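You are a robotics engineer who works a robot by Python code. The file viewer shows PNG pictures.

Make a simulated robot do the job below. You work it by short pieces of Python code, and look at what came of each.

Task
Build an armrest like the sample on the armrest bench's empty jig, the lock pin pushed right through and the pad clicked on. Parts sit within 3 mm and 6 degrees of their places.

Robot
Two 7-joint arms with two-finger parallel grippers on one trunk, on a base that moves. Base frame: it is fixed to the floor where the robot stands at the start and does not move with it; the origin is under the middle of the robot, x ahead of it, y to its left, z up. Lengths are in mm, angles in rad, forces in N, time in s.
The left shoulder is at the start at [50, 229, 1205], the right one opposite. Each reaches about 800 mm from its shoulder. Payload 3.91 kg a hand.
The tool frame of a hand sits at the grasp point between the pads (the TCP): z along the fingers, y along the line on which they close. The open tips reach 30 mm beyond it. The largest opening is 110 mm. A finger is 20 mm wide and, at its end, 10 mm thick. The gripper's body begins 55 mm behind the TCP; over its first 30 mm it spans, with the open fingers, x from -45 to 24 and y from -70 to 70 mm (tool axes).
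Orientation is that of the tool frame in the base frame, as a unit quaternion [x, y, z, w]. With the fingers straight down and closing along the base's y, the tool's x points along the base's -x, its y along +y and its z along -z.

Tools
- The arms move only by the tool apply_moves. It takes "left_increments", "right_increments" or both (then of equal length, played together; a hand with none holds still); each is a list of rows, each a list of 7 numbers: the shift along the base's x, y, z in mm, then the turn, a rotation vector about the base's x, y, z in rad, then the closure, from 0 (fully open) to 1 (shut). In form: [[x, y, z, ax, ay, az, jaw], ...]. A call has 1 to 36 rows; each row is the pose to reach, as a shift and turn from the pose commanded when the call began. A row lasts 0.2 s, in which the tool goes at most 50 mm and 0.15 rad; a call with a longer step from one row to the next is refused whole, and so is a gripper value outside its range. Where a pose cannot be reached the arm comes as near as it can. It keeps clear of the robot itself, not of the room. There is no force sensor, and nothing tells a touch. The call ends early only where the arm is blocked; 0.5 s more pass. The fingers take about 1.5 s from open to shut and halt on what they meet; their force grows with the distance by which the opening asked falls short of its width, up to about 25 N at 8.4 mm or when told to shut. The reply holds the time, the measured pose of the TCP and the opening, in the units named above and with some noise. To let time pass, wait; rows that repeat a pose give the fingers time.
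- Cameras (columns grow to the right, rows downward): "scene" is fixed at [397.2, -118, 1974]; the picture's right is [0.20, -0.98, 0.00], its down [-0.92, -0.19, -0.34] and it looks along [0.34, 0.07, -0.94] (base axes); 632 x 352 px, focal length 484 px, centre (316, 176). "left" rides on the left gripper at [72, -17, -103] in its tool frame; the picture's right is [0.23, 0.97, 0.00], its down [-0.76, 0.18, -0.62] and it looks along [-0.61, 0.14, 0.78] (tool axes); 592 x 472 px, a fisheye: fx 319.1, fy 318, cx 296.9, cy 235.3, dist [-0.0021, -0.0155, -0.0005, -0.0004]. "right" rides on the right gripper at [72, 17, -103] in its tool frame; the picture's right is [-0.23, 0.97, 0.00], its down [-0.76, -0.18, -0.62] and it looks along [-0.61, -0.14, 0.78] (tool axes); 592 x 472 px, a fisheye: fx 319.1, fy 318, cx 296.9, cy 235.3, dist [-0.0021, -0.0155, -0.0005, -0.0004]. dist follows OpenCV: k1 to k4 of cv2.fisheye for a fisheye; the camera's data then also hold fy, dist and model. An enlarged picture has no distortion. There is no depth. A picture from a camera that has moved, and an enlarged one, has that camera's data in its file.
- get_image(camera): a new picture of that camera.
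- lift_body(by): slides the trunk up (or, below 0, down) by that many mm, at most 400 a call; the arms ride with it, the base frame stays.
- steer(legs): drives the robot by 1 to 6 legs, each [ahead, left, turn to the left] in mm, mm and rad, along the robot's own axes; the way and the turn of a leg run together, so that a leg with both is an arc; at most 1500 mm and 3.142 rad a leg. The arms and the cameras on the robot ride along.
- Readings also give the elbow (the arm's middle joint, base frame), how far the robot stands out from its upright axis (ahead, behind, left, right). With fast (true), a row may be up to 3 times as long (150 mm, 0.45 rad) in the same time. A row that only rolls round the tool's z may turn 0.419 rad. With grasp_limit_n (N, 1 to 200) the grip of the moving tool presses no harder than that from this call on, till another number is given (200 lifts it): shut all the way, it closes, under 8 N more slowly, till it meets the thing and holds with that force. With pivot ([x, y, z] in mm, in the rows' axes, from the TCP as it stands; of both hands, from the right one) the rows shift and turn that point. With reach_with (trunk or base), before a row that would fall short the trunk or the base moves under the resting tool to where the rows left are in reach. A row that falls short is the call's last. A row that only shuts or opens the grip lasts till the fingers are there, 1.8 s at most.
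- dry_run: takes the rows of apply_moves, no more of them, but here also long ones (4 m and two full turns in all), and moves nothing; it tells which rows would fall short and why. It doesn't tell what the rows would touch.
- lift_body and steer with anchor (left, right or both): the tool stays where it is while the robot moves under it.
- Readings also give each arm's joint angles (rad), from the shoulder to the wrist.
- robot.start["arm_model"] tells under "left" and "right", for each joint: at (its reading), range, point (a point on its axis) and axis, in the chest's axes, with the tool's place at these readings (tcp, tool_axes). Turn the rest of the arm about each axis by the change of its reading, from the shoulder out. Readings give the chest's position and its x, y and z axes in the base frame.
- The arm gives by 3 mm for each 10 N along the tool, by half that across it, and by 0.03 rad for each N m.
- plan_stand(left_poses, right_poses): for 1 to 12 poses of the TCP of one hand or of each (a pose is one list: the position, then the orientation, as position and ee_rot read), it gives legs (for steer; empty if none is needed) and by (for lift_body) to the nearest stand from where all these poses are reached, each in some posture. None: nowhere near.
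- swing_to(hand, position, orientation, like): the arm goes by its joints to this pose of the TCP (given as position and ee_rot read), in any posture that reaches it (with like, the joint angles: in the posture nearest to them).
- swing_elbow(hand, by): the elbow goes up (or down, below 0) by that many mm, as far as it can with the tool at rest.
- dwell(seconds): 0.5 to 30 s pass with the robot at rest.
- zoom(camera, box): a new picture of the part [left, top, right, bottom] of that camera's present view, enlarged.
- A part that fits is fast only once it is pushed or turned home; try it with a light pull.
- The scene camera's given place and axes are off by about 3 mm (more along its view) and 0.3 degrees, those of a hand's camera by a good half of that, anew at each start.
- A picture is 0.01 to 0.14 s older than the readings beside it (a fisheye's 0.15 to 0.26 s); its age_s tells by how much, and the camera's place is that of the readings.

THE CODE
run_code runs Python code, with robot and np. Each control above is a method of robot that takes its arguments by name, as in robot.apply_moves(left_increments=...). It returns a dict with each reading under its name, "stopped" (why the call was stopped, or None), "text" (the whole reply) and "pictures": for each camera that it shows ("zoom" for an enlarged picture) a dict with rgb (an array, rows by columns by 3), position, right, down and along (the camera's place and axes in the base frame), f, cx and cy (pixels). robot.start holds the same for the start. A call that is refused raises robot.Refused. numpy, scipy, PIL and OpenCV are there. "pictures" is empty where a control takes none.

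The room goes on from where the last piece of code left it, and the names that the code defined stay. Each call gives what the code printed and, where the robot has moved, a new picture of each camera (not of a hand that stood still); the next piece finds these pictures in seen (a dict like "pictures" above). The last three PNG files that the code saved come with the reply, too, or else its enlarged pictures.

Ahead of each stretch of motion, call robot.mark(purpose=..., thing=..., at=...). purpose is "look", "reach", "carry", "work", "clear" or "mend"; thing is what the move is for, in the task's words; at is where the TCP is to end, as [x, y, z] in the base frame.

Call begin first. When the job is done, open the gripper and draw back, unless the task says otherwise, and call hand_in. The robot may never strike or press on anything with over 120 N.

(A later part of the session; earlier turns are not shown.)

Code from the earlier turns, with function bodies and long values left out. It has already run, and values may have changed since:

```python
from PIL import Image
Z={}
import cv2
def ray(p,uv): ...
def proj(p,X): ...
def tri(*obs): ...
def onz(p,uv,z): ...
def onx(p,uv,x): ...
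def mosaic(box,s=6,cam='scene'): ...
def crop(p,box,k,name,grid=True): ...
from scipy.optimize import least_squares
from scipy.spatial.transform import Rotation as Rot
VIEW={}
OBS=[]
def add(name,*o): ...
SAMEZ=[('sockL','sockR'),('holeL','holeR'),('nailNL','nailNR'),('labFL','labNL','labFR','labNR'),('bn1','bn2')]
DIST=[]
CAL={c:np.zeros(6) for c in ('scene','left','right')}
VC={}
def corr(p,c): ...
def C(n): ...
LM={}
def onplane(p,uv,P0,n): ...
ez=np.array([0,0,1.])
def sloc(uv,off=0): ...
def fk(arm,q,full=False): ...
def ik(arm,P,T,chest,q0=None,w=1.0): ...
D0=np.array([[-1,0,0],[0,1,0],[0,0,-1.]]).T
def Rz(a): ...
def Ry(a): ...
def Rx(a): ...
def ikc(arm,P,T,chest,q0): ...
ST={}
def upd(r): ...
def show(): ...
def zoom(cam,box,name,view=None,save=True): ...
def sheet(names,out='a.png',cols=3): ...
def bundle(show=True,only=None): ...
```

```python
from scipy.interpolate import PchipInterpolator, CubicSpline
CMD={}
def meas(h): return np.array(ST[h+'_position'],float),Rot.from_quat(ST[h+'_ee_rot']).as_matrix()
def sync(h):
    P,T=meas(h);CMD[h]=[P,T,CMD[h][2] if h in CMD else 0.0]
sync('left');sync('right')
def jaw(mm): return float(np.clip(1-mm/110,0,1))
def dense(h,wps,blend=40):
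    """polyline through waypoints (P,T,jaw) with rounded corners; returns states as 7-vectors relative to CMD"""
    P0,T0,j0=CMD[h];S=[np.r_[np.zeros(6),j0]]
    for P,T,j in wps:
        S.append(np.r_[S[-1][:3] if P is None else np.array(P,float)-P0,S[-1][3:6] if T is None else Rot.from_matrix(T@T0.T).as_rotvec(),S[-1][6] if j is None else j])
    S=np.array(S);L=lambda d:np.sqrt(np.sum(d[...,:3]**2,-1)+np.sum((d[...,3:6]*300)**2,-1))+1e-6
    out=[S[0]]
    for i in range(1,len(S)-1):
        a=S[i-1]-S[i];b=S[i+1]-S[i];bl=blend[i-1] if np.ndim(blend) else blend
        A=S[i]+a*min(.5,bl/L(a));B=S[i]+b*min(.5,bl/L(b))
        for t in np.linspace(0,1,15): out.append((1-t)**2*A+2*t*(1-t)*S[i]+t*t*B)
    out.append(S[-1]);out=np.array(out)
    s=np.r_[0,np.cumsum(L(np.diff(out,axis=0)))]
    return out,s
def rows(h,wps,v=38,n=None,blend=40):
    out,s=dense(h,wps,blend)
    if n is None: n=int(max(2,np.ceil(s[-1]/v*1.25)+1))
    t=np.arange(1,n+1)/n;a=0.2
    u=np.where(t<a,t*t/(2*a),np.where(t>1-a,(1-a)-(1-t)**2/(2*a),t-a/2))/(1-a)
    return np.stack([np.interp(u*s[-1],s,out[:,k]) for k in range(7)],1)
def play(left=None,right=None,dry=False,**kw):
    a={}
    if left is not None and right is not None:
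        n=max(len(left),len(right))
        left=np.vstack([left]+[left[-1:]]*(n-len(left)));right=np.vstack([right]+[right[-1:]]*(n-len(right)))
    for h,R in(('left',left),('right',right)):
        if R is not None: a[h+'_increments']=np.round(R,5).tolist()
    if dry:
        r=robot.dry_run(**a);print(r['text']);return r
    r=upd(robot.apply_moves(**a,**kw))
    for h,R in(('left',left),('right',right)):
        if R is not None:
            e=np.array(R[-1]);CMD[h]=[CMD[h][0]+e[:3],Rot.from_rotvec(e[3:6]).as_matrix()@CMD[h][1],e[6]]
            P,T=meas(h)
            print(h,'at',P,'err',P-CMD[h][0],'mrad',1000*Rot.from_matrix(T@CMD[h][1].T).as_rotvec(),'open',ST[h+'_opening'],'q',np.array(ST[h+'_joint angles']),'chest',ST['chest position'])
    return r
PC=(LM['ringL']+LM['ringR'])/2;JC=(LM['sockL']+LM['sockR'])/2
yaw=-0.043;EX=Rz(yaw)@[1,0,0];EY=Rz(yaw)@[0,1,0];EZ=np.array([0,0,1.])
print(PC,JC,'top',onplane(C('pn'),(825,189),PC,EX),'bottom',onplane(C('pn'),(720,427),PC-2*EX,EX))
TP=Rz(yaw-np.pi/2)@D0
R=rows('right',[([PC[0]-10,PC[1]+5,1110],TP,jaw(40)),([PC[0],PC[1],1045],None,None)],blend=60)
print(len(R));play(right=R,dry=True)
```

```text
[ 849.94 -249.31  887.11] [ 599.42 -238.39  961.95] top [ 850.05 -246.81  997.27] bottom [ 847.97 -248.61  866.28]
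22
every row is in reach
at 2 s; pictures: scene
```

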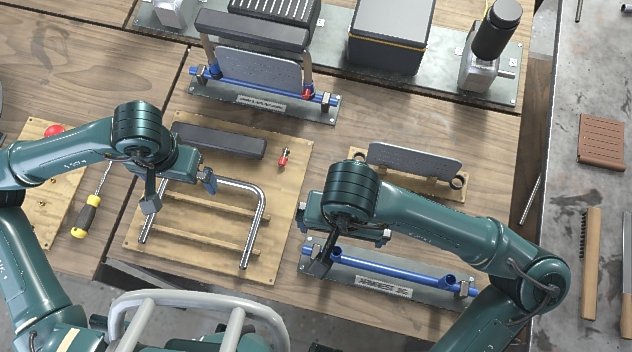

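```python
robot.mark(purpose='reach',thing='side panel',at=[850,-249,978])
r=play(right=R);print(r['pictures'].keys())
zoom('right',[150,0,430,280],'r2',2)
```

```text
right at [ 850.5 -251.7 1045.3] err [ 0.56 -2.39  0.3 ] mrad [-1.38  1.44 -2.25] open 40.1 q [ 1.72  0.55 -1.76  1.04 -1.41  1.54 -1.04] chest [252.9, 0.4, 1204.4]
dict_keys([])
at 7 s; pictures: scene, right, r2.png
```

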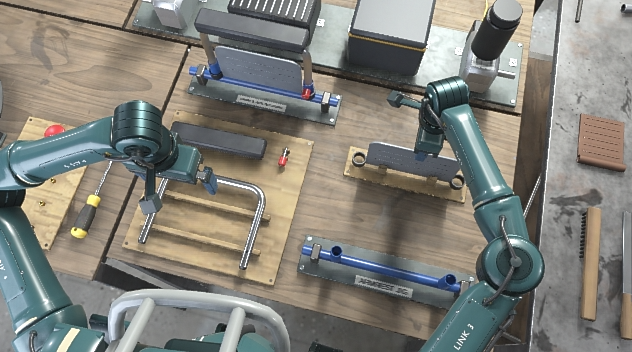

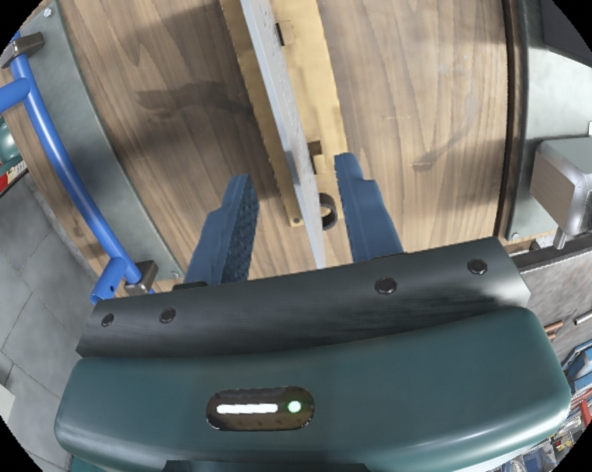

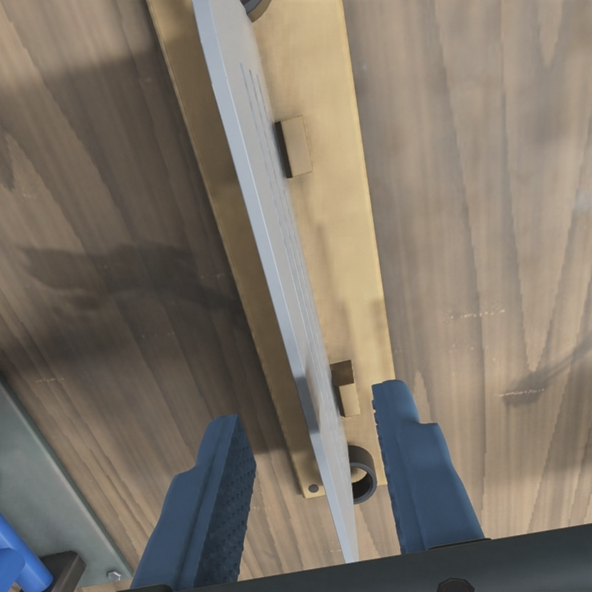

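```python
def camtool(p,h):
    """tool pose implied by a picture's given camera pose"""
    s=1 if h=='right' else -1
    a=0.9085 
    Rt=MOUNT[h];A=np.stack([p['right'],p['down'],p['along']],1)
    T=A@Rt.T;U,_,Vt=np.linalg.svd(T);T=U@Vt
    return p['position']-T@np.array([72,17*s,-103.]),T
def mount(s):
    A=np.array([[-.2274*s,.9738,0],[-.7617,-.1779*s,-.6230],[-.6068,-.1417*s,.7821]]).T
    U,_,Vt=np.linalg.svd(A);return U@Vt
MOUNT={'right':mount(1),'left':mount(-1)}
p=C('r2');Pt,Tt=camtool(Z['r2'],'right');print(Pt,1000*Rot.from_matrix(Tt@TP.T).as_rotvec())
im=Z['r2']['rgb'].copy()
def draw(p,pts,im,col=(255,0,0),r=1):
    for u in np.atleast_2d(proj(p,np.array(pts))): cv2.circle(im,(int(round(u[0]*16)),int(round(u[1]*16))),int(r*16),col,-1,cv2.LINE_AA,4)
draw(p,[PC+EY*s+EZ*110.2+EX*e for s in np.linspace(-80,80,30) for e in(-2,2)],im)
draw(p,[Pt+Tt@[x,y,30] for x in(-10,-5,0,5,10) for y in(-20,20)],im,(0,255,0))
def circ(c,r,u=(1,0,0),v=(0,1,0),n=24): return [np.array(c)+r*(np.cos(t)*np.array(u)+np.sin(t)*np.array(v)) for t in np.arange(n)*2*np.pi/n]
draw(p,circ(LM['ringR'],17),im,(255,255,0),.7)
Image.fromarray(cv2.resize(im,None,fx=2,fy=2,interpolation=cv2.INTER_CUBIC)).save('a.png')
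```

```text
[ 851.81 -250.22 1046.26] [-1.85  1.4  -3.69]
at 7 s; pictures: a.png
```

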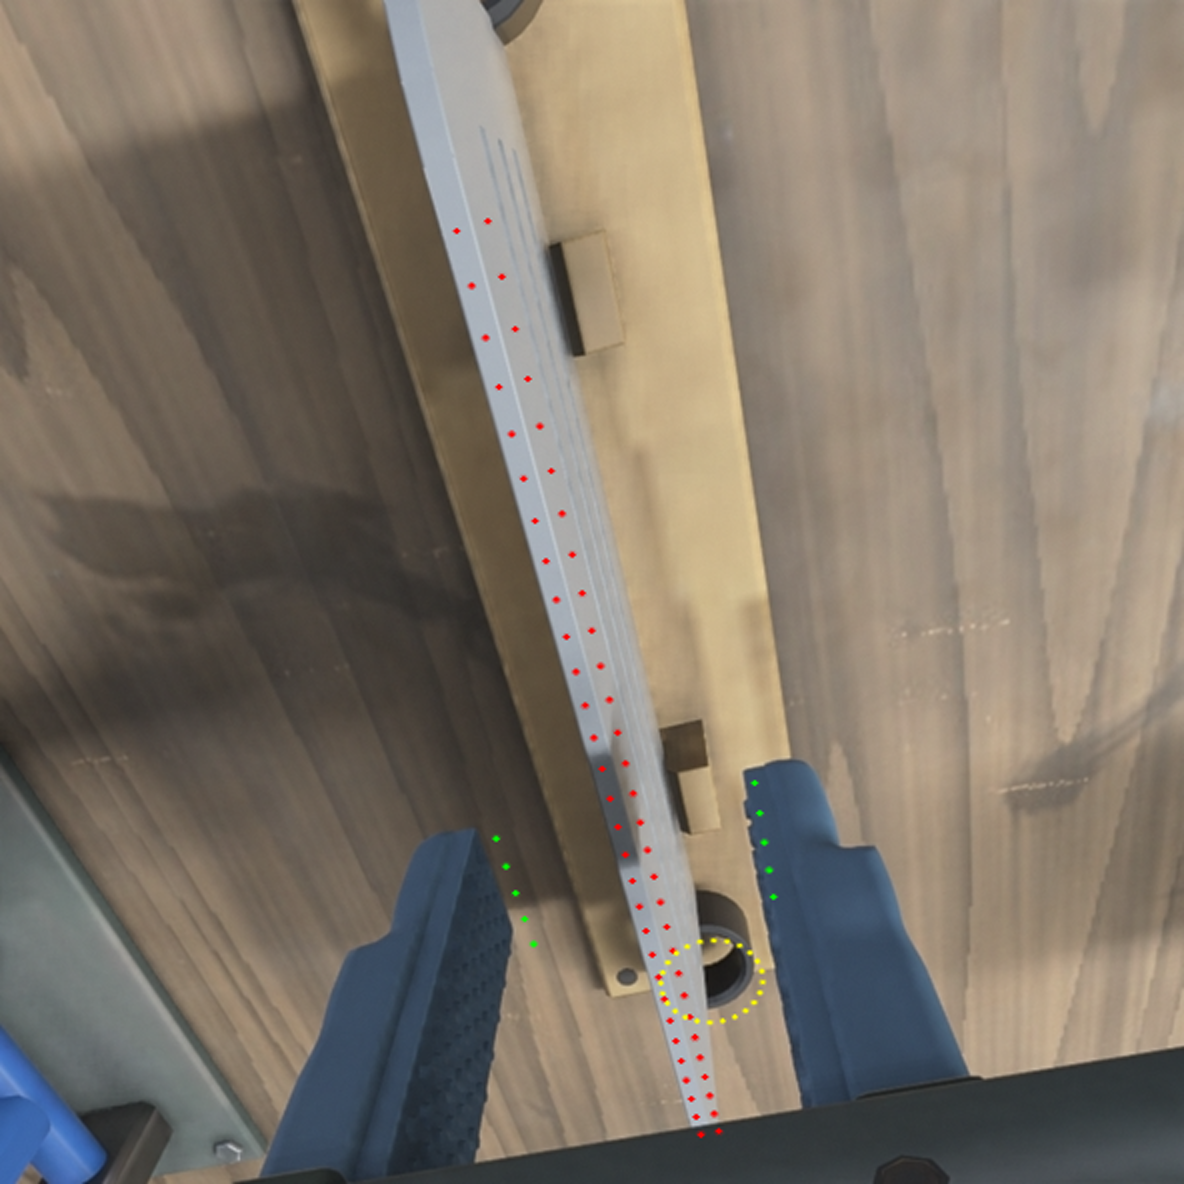

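```python
zoom('right',[220,165,280,225],'r2_fA',2)
zoom('right',[315,140,375,200],'r2_fB',2)
zoom('right',[280,180,345,245],'r2_ring',2)
```

```text
at 7 s; pictures: r2_fA.png, r2_fB.png, r2_ring.png
```

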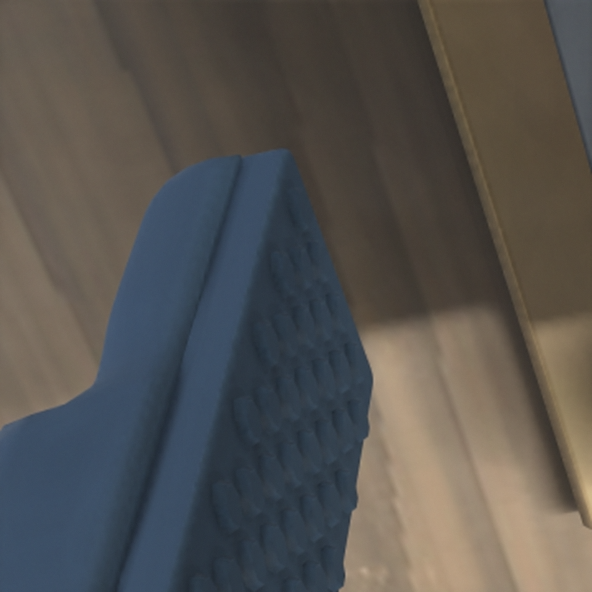

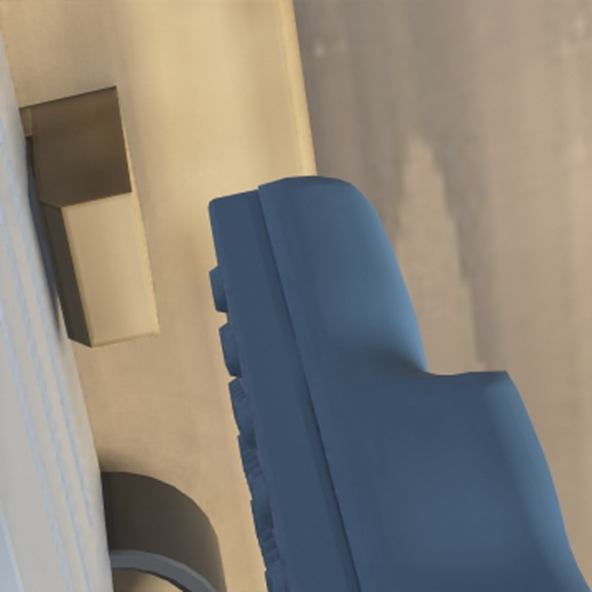

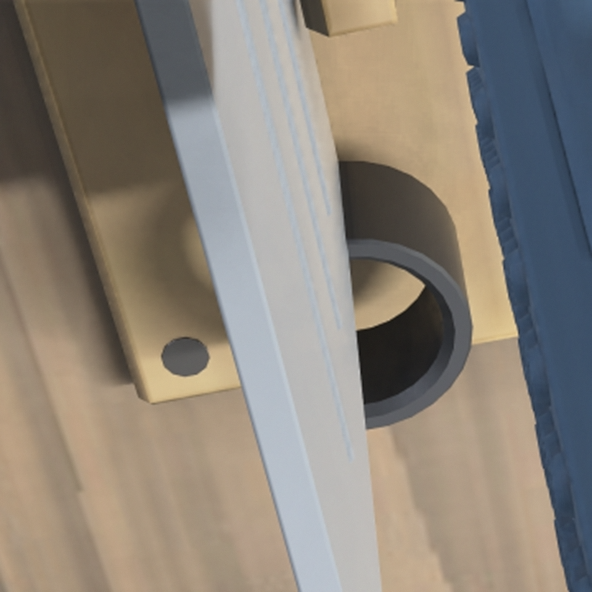

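```python
zoom('left',[145,130,205,190],'l1_fA',1)
zoom('left',[380,175,440,235],'l1_fB',1)
zoom('right',[80,230,200,320],'r2_jR',2)
```

```text
at 7 s; pictures: l1_fA.png, l1_fB.png, r2_jR.png
```

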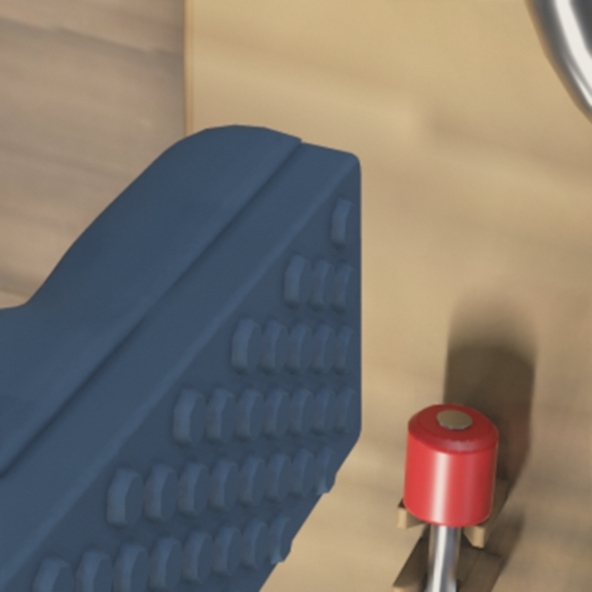

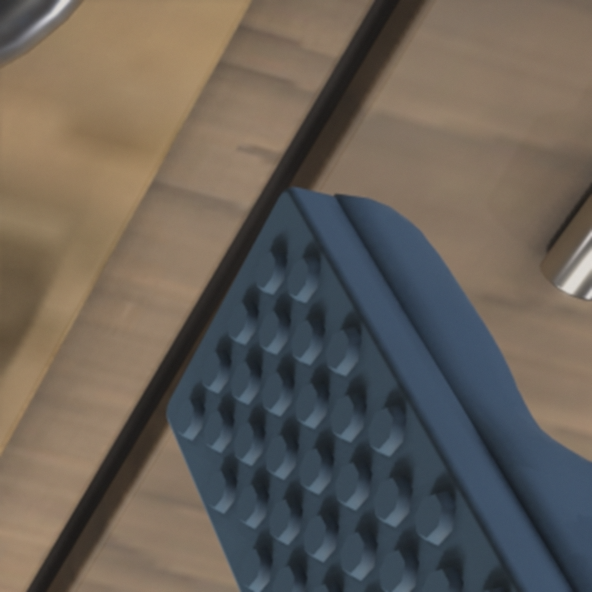

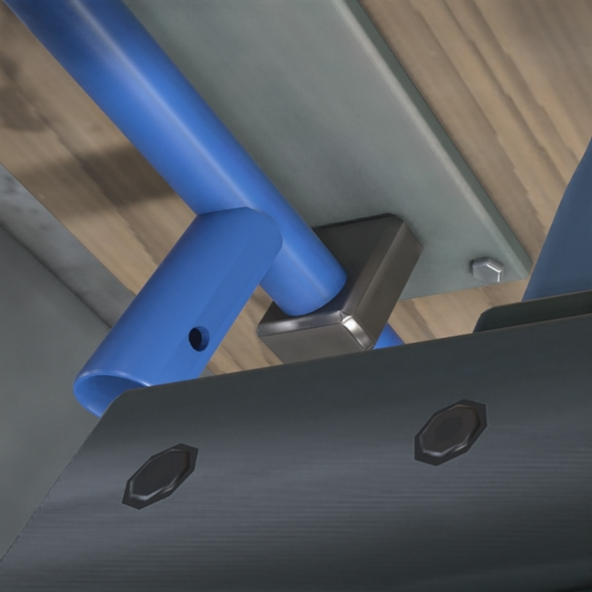

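```python
FING=[('r2_fA',(289,149),1,-1,40),('r2_fA',(373,379),-1,-1,40),('r2_fB',(207,201),1,1,40),('r_trayR',(154,57),1,1,110),('r_trayR',(155.5,217),-1,1,110),('r1_pR',(140,95),-1,-1,110),('r_jigR',(191,147),-1,-1,110),
('l1_fA',(360,155),1,-1,110),('l1_fA',(361,436),-1,-1,110),('l1_fB',(289,185),1,1,110),('l1_fB',(166,411),-1,1,110)]
FT={f[0]:camtool(Z[f[0]],VIEW[f[0]][0]) for f in FING}
add('pnNR',('pn',(1312,702)),('r2_ring',(185.5,356.5)))
add('ringR',('r2_ring',(371,333)))
add('boltRf',('r2_jR',(488,267.5)))
SAMEZ[6]=('pnNL','pnFL','pnNR')
FP=np.array([10,30,0.6])
def bundle(show=True,only=None):
    global FP
    names=sorted({o[0] for o in OBS}); views=sorted({VIEW[o[1]] for o in OBS if VIEW[o[1]][0]!='scene'})
    cams=['scene','left','right']
    X0=[]
    for n in names:
        ob=[(Z[o[1]],o[2]) for o in OBS if o[0]==n]
        X0.append(LM[n] if n in LM else tri(*ob)[0] if len(ob)>1 else onz(*ob[0],880))
    X0=np.array(X0)
    sc=np.array([1,1,1,1e-3,1e-3,1e-3])
    x0=np.concatenate([np.ravel([CAL[c]/sc for c in cams]),np.ravel([VC.get(v,np.zeros(6))/sc for v in views]),np.ravel(X0),FP])
    pics=sorted({o[1] for o in OBS}); G={p:([names.index(o[0]) for o in OBS if o[1]==p],np.array([o[2] for o in OBS if o[1]==p])) for p in pics}
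    def un(x):
        cal={c:x[6*i:6*i+6]*sc for i,c in enumerate(cams)}
        vc={v:x[18+6*i:24+6*i]*sc for i,v in enumerate(views)}
        return cal,vc,x[18+6*len(views):-3].reshape(-1,3)
    def res(x,det=False):
        cal,vc,A=un(x);r=[];L=dict(zip(names,A));fp=x[-3:]
        for pic,(ii,uv) in G.items():
            p=corr(Z[pic],cal[VIEW[pic][0]]+vc.get(VIEW[pic],0))
            e=proj(p,A[ii])-uv
            s=max(0.8,p['f']/2000) if VIEW[pic][0]!='scene' else max(0.8,p['f']/3500)
            r+=list(e.ravel()/s)
            if det:
                for i,ee in zip(ii,e):
                    if np.abs(ee/s).max()>2: print('  big',names[i],pic,ee)
        for pic,uv,sx,sy,op in FING:
            p=corr(Z[pic],cal[VIEW[pic][0]]);Pt,Tt=FT[pic]
            e=(proj(p,Pt+Tt@[sx*fp[0],sy*(op/2+fp[2]),fp[1]])-uv)/(p['f']/150*0.12)
            r+=list(e)
            if det and np.abs(e).max()>2: print('  fing',pic,e)
        r+=list((fp-[10,30,.6])/[.5,.7,.6])
        r+=list(cal['scene']/[2.5,2.5,4,.004,.004,.004])
        for c in ('left','right'): r+=list(cal[c]/[1.5,1.5,2,.0025,.0025,.0025])
        for v in views: r+=list(vc[v]/[.7,.7,.7,.0012,.0012,.0012])
        for g in SAMEZ:
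            g=[n for n in g if n in L]
            for n in g[1:]: r.append((L[n][2]-L[g[0]][2])/0.15)
        for a,b,d in DIST: r.append((np.linalg.norm(L[a]-L[b])-d)/0.15)
        r+=list(((A-X0)/300).ravel())
        return np.array(r)
    s=least_squares(res,x0,loss='soft_l1',f_scale=2,max_nfev=25)
    cal,vc,A=un(s.x);CAL.update(cal);VC.update(vc);LM.update(dict(zip(names,A)));FP=s.x[-3:]
    res(s.x,True)
    sd=np.sqrt(np.diag(np.linalg.inv(s.jac.T@s.jac)))
    if show:
        print('cost',s.cost,len(s.fun)-len(s.x)-3*len(names),'finger',FP)
        for i,c in enumerate(cams): print(c,cal[c]/sc,sd[6*i:6*i+6])
        for v in views: print(v,vc[v]/sc)
        for i,n in enumerate(names):
            if only is None or n in only: print(n,LM[n],sd[18+6*len(views)+3*i:][:3])
KEY=['sockL','sockR','ringL','ringR','holeL','holeR','pinEnd','pinTip','padNR','padFR','padNL','nailNR']
bundle(only=KEY)
for a,b in [('sockL','sockR'),('holeL','holeR'),('ringL','ringR')]: d=LM[a]-LM[b];print(a,np.linalg.norm(d),d[0]/d[1])
def tool(n):
    """best tool pose at picture n"""
    cam,v=VIEW[n];return camtool(corr(Z[n],VC.get((cam,v),np.zeros(6))),cam)
Pt,Tt=tool('r2');print(Pt,1000*Rot.from_matrix(Tt@TP.T).as_rotvec())
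```

```text
big pnNR pn [0.14 3.06]
  big padNL tr [-2.81 -0.21]
cost 52.01855143164682 138 finger [ 9.66 30.2   0.72]
scene [ 0.25  0.52  2.05  4.81 -3.97  1.38] [1.5  1.53 1.27 1.48 1.32 0.99]
left [ 0.26  0.79  2.33 -0.36  2.61 -5.66] [0.22 0.44 0.59 1.42 1.27 0.87]
right [ 0.74  0.73 -3.57 -1.94  0.28 -0.4 ] [0.21 0.45 0.62 1.44 1.2  0.91]
('left', 0) [-0.08  0.13  0.23  0.24 -0.9  -0.72]
('left', 1) [-0.07  1.16 -0.44 -0.81  1.27  0.59]
('right', 0) [ 0.52 -0.08  0.08 -0.07 -1.14  0.86]
('right', 1) [-0.17 -0.89 -0.37  0.41  0.62 -0.55]
('right', 2) [ 0.18  0.1   0.68 -0.37  1.12 -1.45]
holeL [589.58 324.02 895.27] [0.65 0.75 1.18]
holeR [579.    82.9  895.26] [0.57 0.48 1.17]
nailNR [532.05  19.57 856.76] [0.57 0.48 1.22]
padFR [851.71 109.69 899.93] [0.93 0.56 1.29]
padNL [815.83 338.78 899.93] [0.96 0.86 1.3 ]
padNR [813.57 109.98 899.93] [0.85 0.55 1.29]
pinEnd [805.77  57.96 871.97] [0.88 0.55 1.47]
pinTip [856.35  56.15 873.08] [0.98 0.57 1.48]
ringL [ 857.93 -125.14  887.77] [0.78 0.63 1.27]
ringR [ 848.17 -367.19  887.7 ] [0.72 0.85 1.27]
sockL [ 606.77 -114.59  963.08] [0.52 0.46 1.06]
sockR [ 596.46 -355.79  963.03] [0.59 0.73 1.06]
sockL 241.41361068959614 0.04272673666070987
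holeL 241.35410751057972 0.04386206090611806
ringL 242.2438479287817 0.04033538374728498
[ 851.97 -250.82 1045.81] [-2.19  1.53 -1.86]
at 7 s; pictures: none, as the robot has not moved
```

```python
def step(h,d,rot=(0,0,0),j=None):
    P,T,_=CMD[h];return (P+np.array(d,float),Rot.from_rotvec(rot).as_matrix()@T,j)
def grip(R,j):
    e=np.array(R[-1]);e[6]=j;return np.vstack([R,e])
robot.mark(purpose='reach',thing='side panel',at=[853,-246,978])
a=step('right',[0.9,4.3,-25],[0.002,-0.0015,0.003],jaw(30));b=step('right',[0.9,4.3,-68],[0.002,-0.0015,0.003],jaw(22))
R=grip(rows('right',[a,b],v=22),1.0)
play(right=R)
zoom('scene',[340,135,475,210],'s3');zoom('right',[150,0,430,280],'r3',3)
```

```text
right at [ 849.9 -243.1  977.4] err [-0.94  1.91  0.4 ] mrad [-2.06 -1.33  0.4 ] open 3.9 q [ 1.61  0.54 -1.8   1.05 -1.44  1.41 -1.03] chest [252.5, 0.0, 1207.3]
at 9 s; pictures: scene, right, s3.png, r3.png
```

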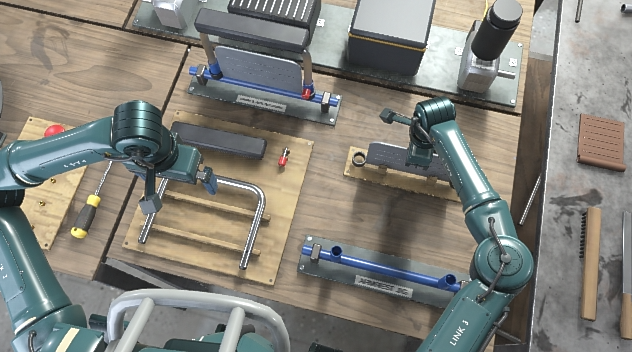

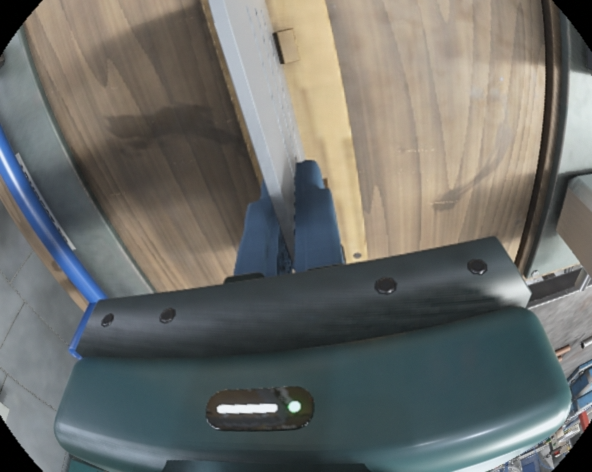

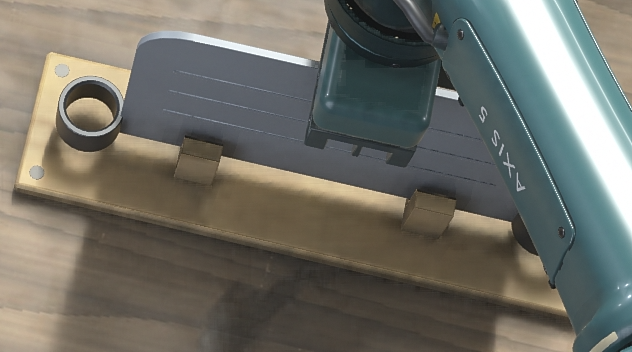

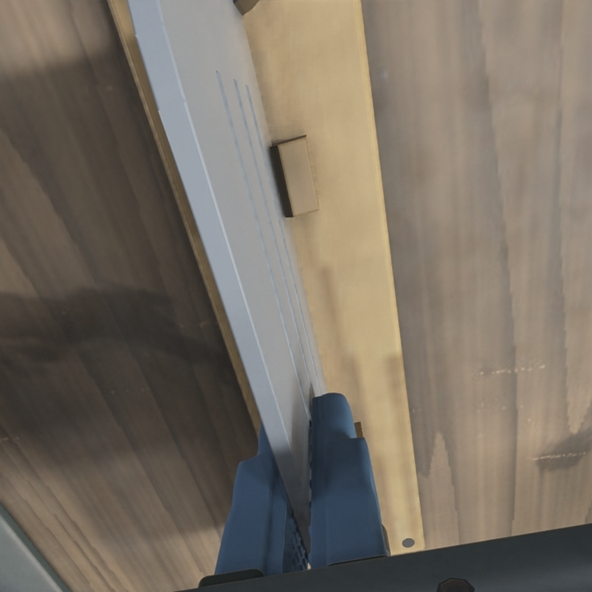

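```python
PC=(LM['ringL']+LM['ringR'])/2;JC=(LM['sockL']+LM['sockR'])/2
d=JC-PC;print(d, tool('r3')[0])
robot.mark(purpose='carry',thing='side panel',at=[601,-235,1018])
R=rows('right',[step('right',[0,0,122]),step('right',[d[0],d[1],128],[0,0,-.001]),step('right',[d[0],d[1],102],[0,0,-.001])],v=34,blend=[70,30])
play(right=R)
zoom('scene',[295,215,400,274],'s4L');zoom('scene',[400,240,505,299],'s4R');zoom('left',[0,0,130,110],'l4',4)
```

```text
[-251.43   10.98   75.32] [ 850.27 -245.45  978.01]
right at [ 598.9 -234.3 1078.3] err [-0.51 -0.26 -0.7 ] mrad [-2.06 -1.33  1.4 ] open 3.9 q [ 1.94  1.11 -1.74  2.24 -1.35  1.6  -0.41] chest [252.8, 0.9, 1202.5]
at 13 s; pictures: scene, right, s4L.png, s4R.png, l4.png
```

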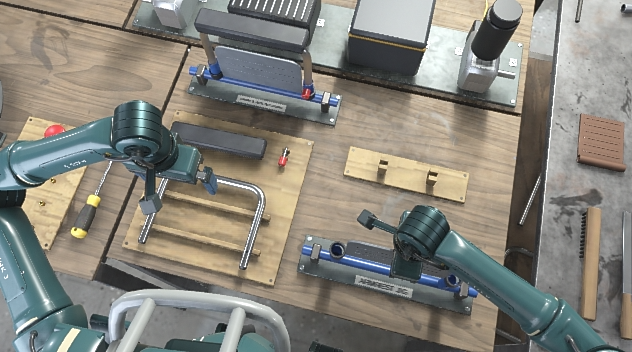

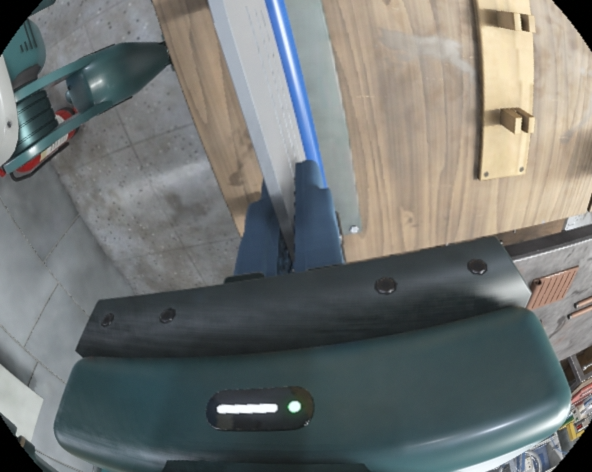

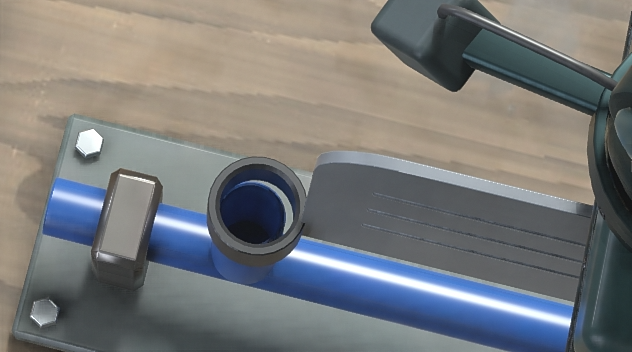

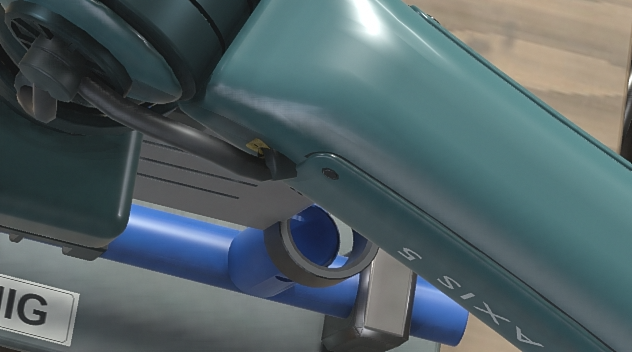

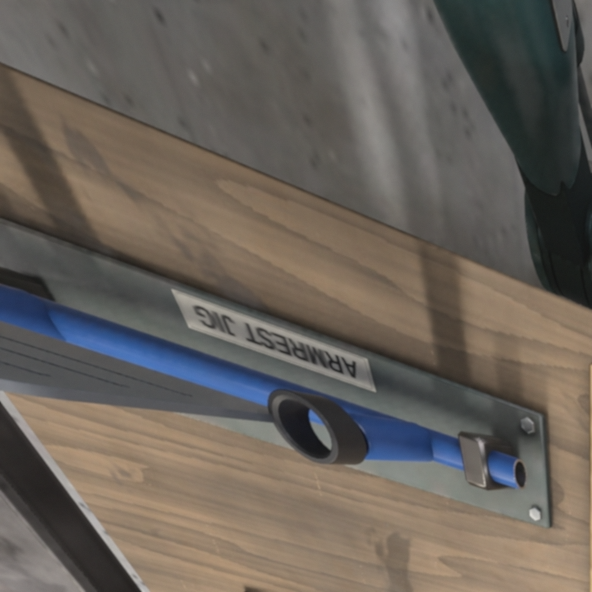

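```python
def overlay(n,sets,k=2,box=None,out='a.png'):
    p=C(n);h,w=p['rgb'].shape[:2]
    q=crop(p,box or [0,0,w,h],k,'_t');im=q['rgb'].copy()
    for pts,col in sets: draw(q,pts,im,col,1.2)
    if out: Image.fromarray(im).save(out)
    return im
def resect(n,obs):
    cam,v=VIEW[n]
    def f(c):
        r=[]
        for pic,nm,uv in obs: r+=list((proj(corr(Z[pic],CAL[cam]+c),LM[nm])-uv)/0.8)
        return np.r_[r,c/[.8,.8,.8,.0013,.0013,.0013]]
    s=least_squares(f,np.zeros(6),x_scale=[1,1,1,1e-3,1e-3,1e-3]);VC[(cam,v)]=s.x;print('resect',s.x*[1,1,1,1e3,1e3,1e3],np.abs(s.fun).max())
resect('l4',[('l4','labFL',(376.5,392)),('l4','labNL',(367.5,360)),('l4','labFR',(188,328)),('l4','labNR',(170.5,289)),('l4','boltLn',(527.5,425.5)),('l4','boltLf',(535,514))])
X,e=tri((C('s4L'),(256.5,204.5)),(C('l4'),(303.5,426)));print(X,e,X-LM['sockL'])
z=X[2]
a=overlay('s4L',[(circ(X,17),(255,0,0)),(circ(LM['sockL'],12.4),(0,255,0)),(circ(LM['sockL']*[1,1,0]+[0,0,z],17),(255,255,0))],4,[180,130,340,290],None)
XR=X+LM['sockR']-LM['sockL']
b=overlay('s4R',[(circ(XR,17),(255,0,0)),(circ(LM['sockR'],12.4),(0,255,0)),(circ(LM['sockR']*[1,1,0]+[0,0,z],17),(255,255,0))],4,[240,150,400,310],None)
Image.fromarray(np.hstack([a,b])).save('a.png')
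```

```text
resect [-0.15  0.79  0.94 -1.54  0.93 -0.46] 1.1874637088933706
[ 604.45 -115.72  991.23] [0.67 0.67] [-2.32 -1.13 28.15]
at 13 s; pictures: _t.png, a.png
```

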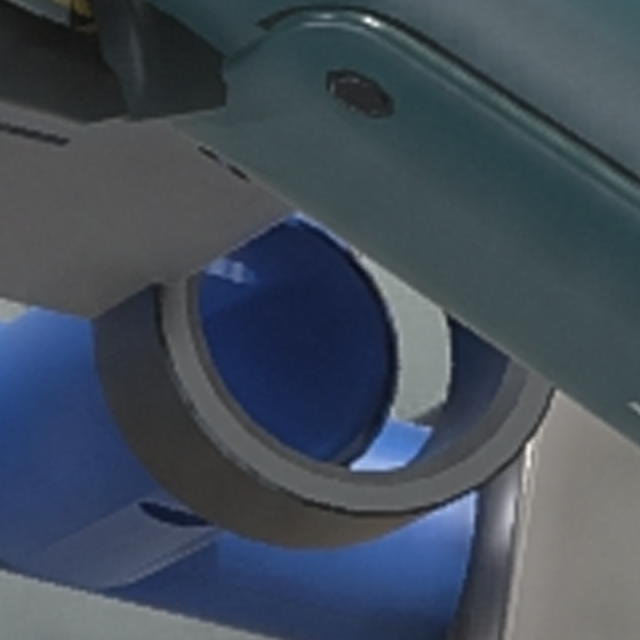

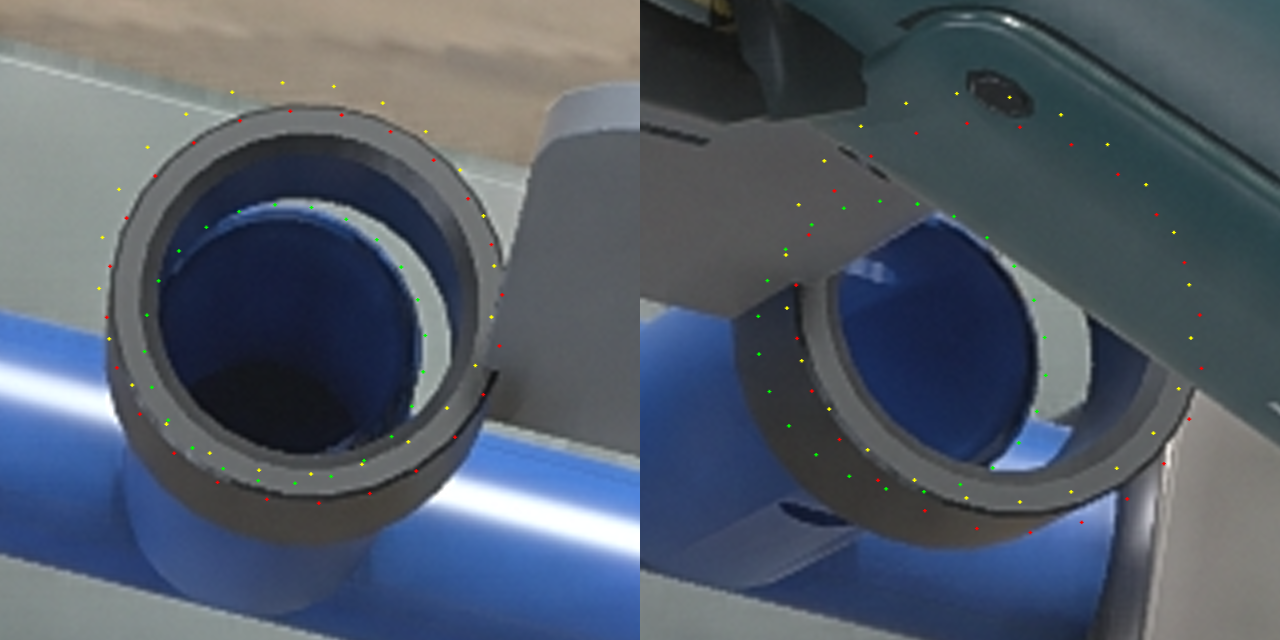

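```python
c=[0,0,-.0035]
R=rows('right',[step('right',[1.0,.9,-2],c),step('right',[1.0,.9,-17],c)],n=7,blend=2)
play(right=R)
zoom('scene',[295,215,400,274],'s5L');zoom('scene',[400,240,505,299],'s5R');zoom('left',[20,10,110,90],'l5',5)
```

```text
right at [ 600.7 -233.5 1062.3] err [ 0.29 -0.36  0.3 ] mrad [-2.06 -1.32 -0.76] open 3.9 q [ 1.92  1.1  -1.78  2.25 -1.39  1.55 -0.4 ] chest [252.3, 0.4, 1204.7]
at 14 s; pictures: scene, right, s5L.png, s5R.png, l5.png
```

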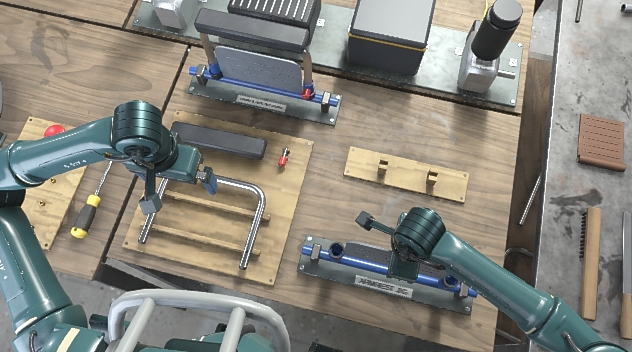

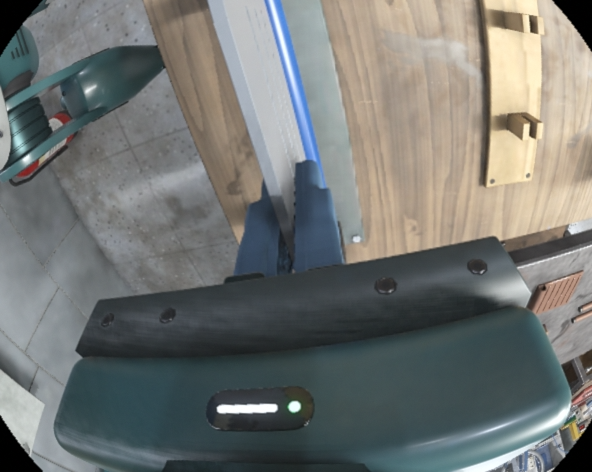

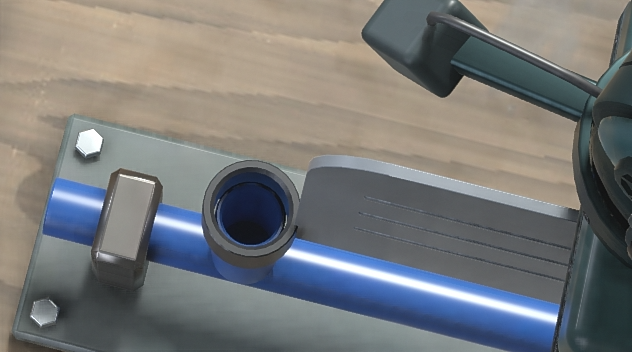

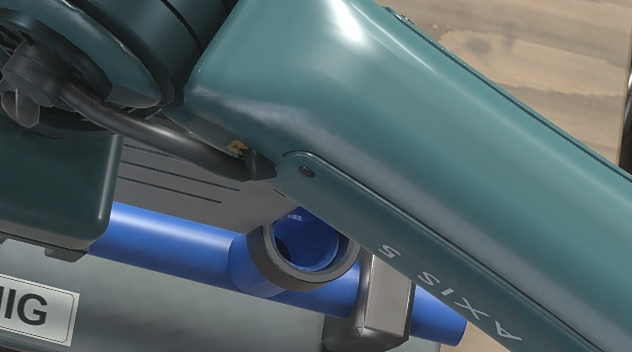

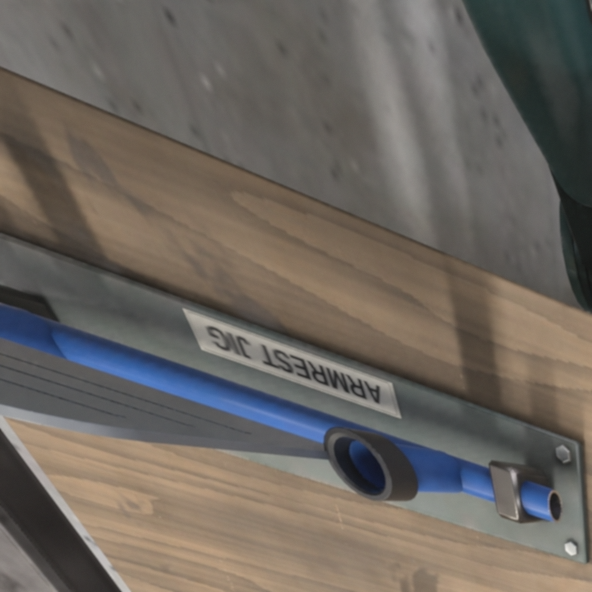

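```python
sm=C('smp');zs=LM['sockL'][2]
SL=onz(sm,(245,513),zs);SR=onz(sm,(1050,691),zs);S0=(SL+SR)/2;ey=(SL-SR)/np.linalg.norm(SL-SR);ex=np.cross(ey,ez)
print(SL,SR,np.linalg.norm(SL-SR))
print('rail',onplane(C('r_lab'),(296,410),JC,EX),onplane(C('r1_lab'),(296,456),JC,EX),'dia',72/1840*np.linalg.norm(Z['r_lab']['position']-[600,-200,890]))
print('sample panel top',sloc((600,441)),'holder top',onplane(C('pn'),(825,189),PC,EX))
def sw(l): return S0*[1,1,0]+l[0]*ex+l[1]*ey+l[2]*ez
a=overlay('smp',[(circ(sw([0,121,z]),17.3),c) for z,c in((918,(255,0,0)),(923,(0,255,0)),(928,(255,255,0)))],3,[180,470,400,690],None)
b=overlay('smp',[(circ(sw([0,-121,z]),17.3),c) for z,c in((918,(255,0,0)),(923,(0,255,0)),(928,(255,255,0)))],3,[950,650,1170,870],None)
Image.fromarray(np.hstack([a,b])).save('_t.png')
```

```text
[1005.13  270.91  963.08] [994.09  29.13 963.08] 242.0347261195036
rail [ 601.68 -233.84  891.95] [ 601.48 -238.31  890.27] dia 22.22200303110761
sample panel top [   0.      3.22 1040.51] holder top [ 853.15 -243.9   996.4 ]
at 14 s; pictures: _t.png
```

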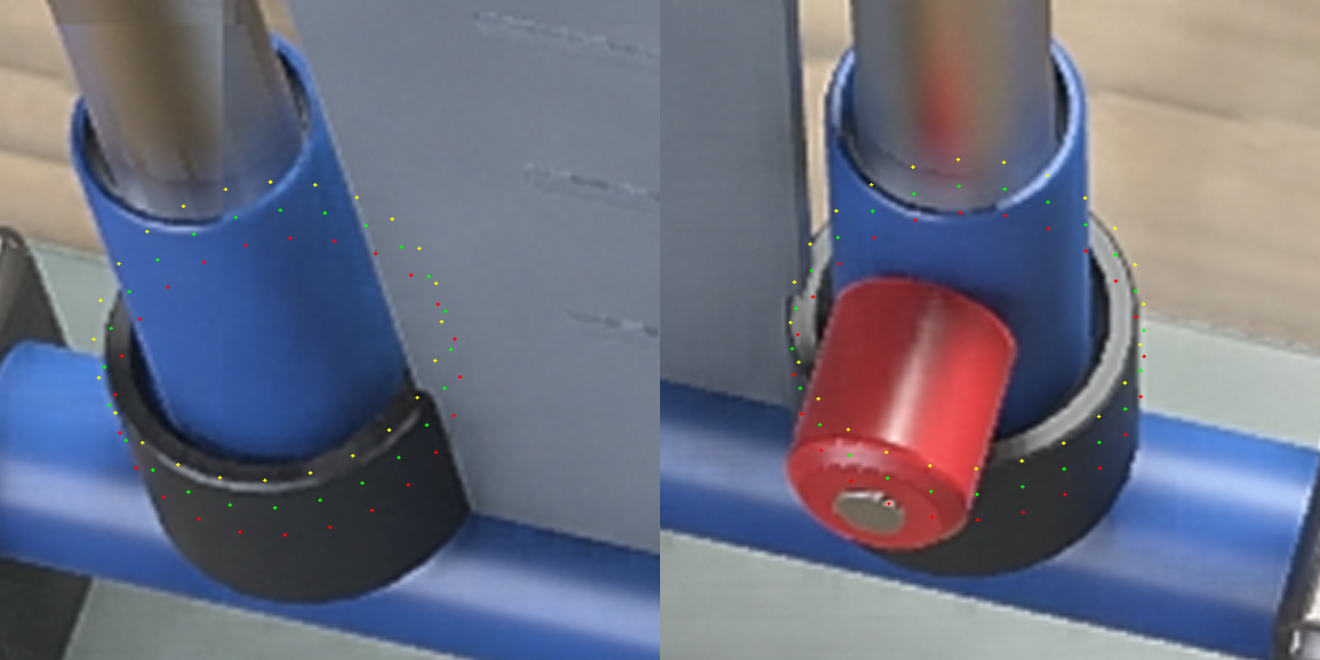

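```python
R=rows('right',[step('right',[0,0,-49])],n=8)
play(right=R)
zoom('scene',[295,215,400,274],'s6L');zoom('scene',[400,240,505,299],'s6R');zoom('left',[20,10,110,90],'l6',6)
```

```text
right at [ 601.7 -233.3 1013.7] err [ 1.29 -0.16  0.7 ] mrad [-2.06 -1.32  0.63] open 3.9 q [ 1.81  1.1  -1.84  2.26 -1.53  1.46 -0.38] chest [252.1, 0.4, 1204.8]
at 16 s; pictures: scene, right, s6L.png, s6R.png, l6.png
```

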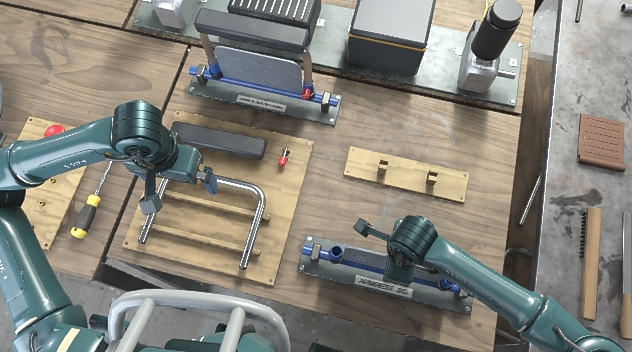

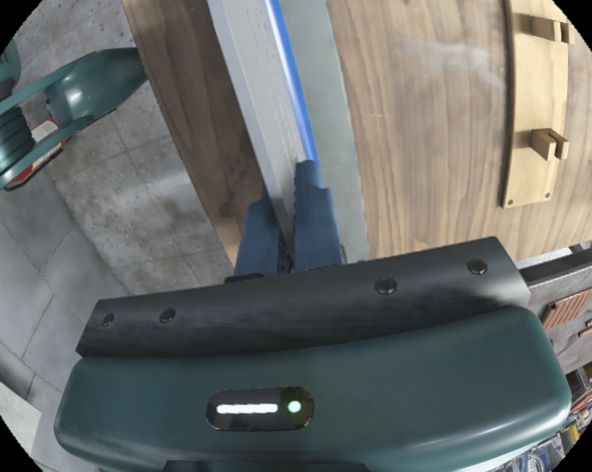

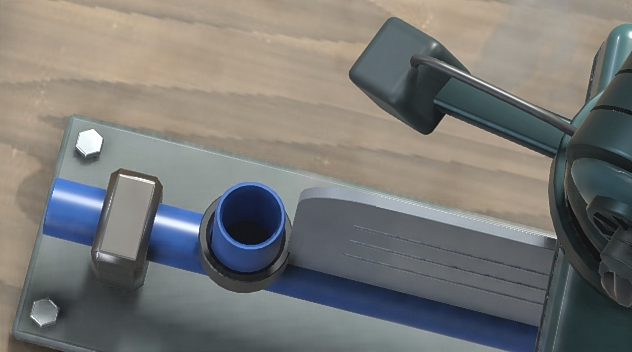

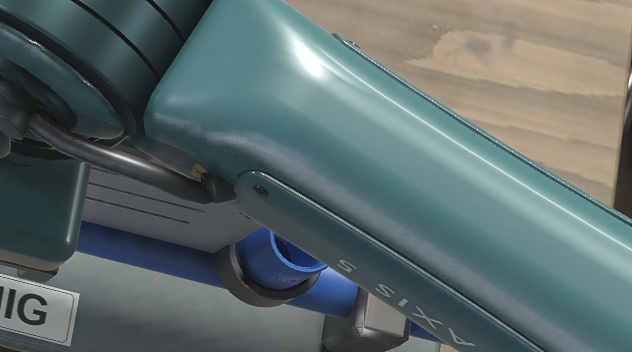

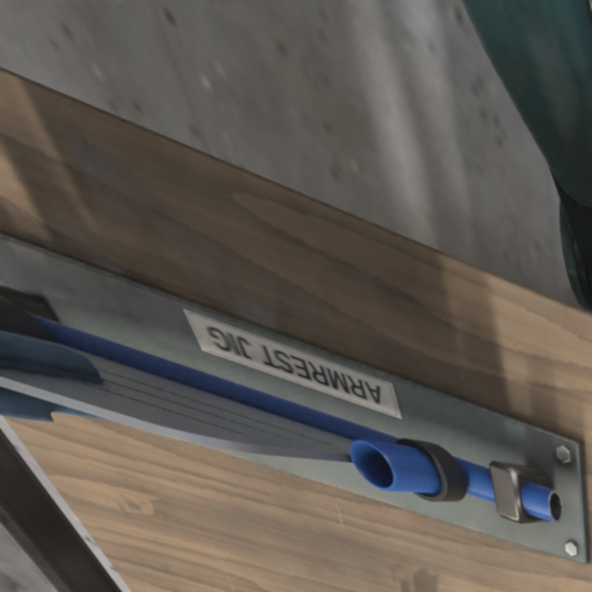

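```python
def overlay(n,sets,k=2,box=None,out='a.png'):
    p=C(n);h,w=p['rgb'].shape[:2];l,t,r,b=box or [0,0,w,h]
    im=cv2.warpAffine(p['rgb'],np.array([[k,0,-l*k],[0,k,-t*k]],float),(int((r-l)*k),int((b-t)*k)),flags=cv2.INTER_CUBIC)
    q=dict(p);q['f']=p['f']*k;q['cx']=(p['cx']-l)*k;q['cy']=(p['cy']-t)*k
    if 'fy' in p:q['fy']=p['fy']*k
    for pts,col in sets: draw(q,pts,im,col,1.2)
    if out: Image.fromarray(im).save(out)
    return im
for n in('l5','l6'):
    resect(n,[(n,'labFL',(401.5,418)),(n,'labNL',(392,384)),(n,'labFR',(201.5,350)),(n,'labNR',(183,308)),(n,'boltLn',(562.5,453.5)),(n,'boltLf',(571,549))]+([(n,'sockL',(372.5,465))] if n=='l6' else []))
def at(P,z):return np.array([P[0],P[1],z])
RED,GRN,YEL=(255,0,0),(0,255,0),(255,255,0)
a=overlay('l6',[(circ(at(LM['sockL'],z),17.3),c) for z,c in((924,RED),(902,GRN))],4,[320,400,490,540],None)
b=overlay('l5',[(circ(at(LM['sockL'],z),17.3),c) for z,c in((973,RED),(951,GRN))],4,[290,400,460,540],None)
Image.fromarray(np.hstack([a,b])).save('a.png')
```

```text
resect [ 0.21  1.06  0.85 -1.48  0.49 -0.63] 1.318863375712205
resect [ 0.18  1.21  0.9  -1.53  0.65 -0.6 ] 1.515820576642654
at 16 s; pictures: a.png
```

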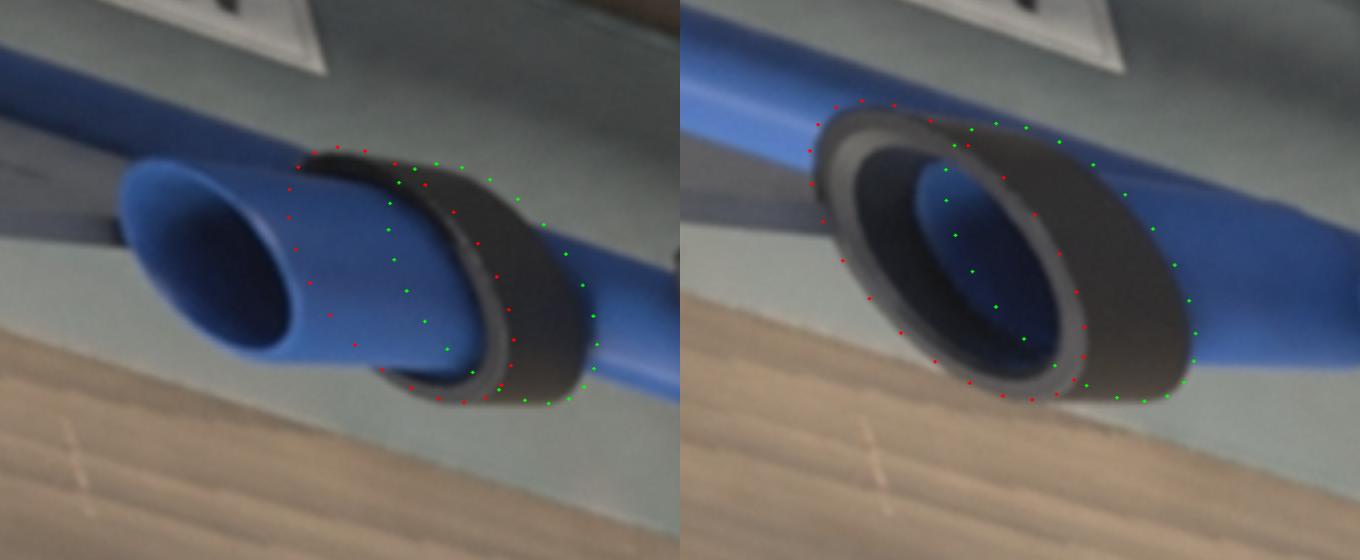

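```python
TOBS=Rz(-0.35)@Rx(1.2)@Rz(-np.pi/2)@D0
R=rows('right',[step('right',[0,0,95],j=jaw(45)),([650,-350,1170],TOBS,jaw(100))],v=36,blend=40)
R[:,6]=np.minimum(R[:,6],jaw(30))
R=np.vstack([[0,0,0,0,0,0,jaw(30)],R]);print(len(R))
r=play(right=R,dry=True)
if 'every row' in r['text']:
    robot.mark(purpose='clear',thing='side panel',at=[650,-350,1170])
    play(right=R)
```

```text
19
every row is in reach
right at [ 651.7 -351.6 1169. ] err [ 1.7 -1.6 -1. ] mrad [-2.7   1.08  4.29] open 102.5 q [ 1.81  1.67 -1.68  1.81 -0.46  1.18 -1.25] chest [252.3, 0.4, 1205.0]
at 21 s; pictures: scene, right
```

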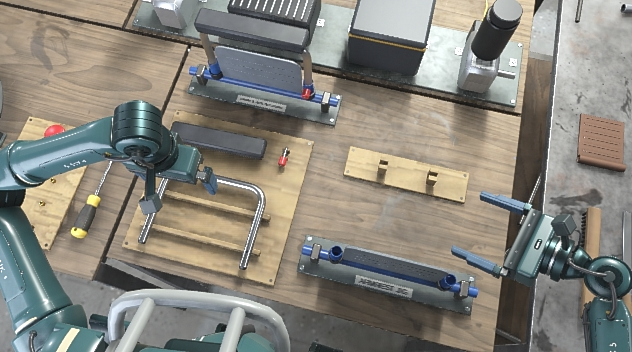

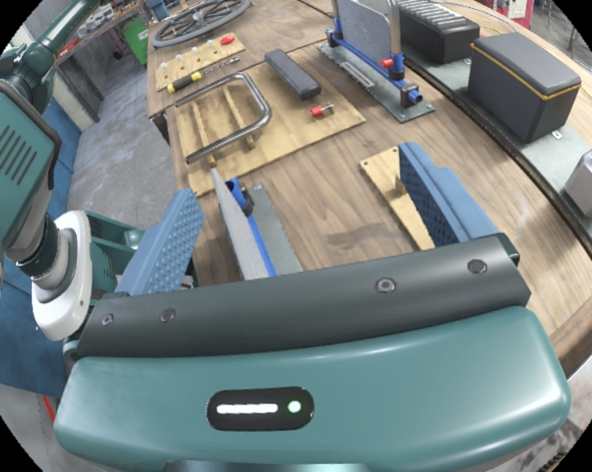

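```python
zoom('right',[370,40,440,110],'r7_spin',7)
zoom('right',[265,50,345,130],'r7_pad',7)
zoom('right',[170,65,280,175],'r7_tube',7)
```

```text
at 21 s; pictures: r7_spin.png, r7_pad.png, r7_tube.png
```

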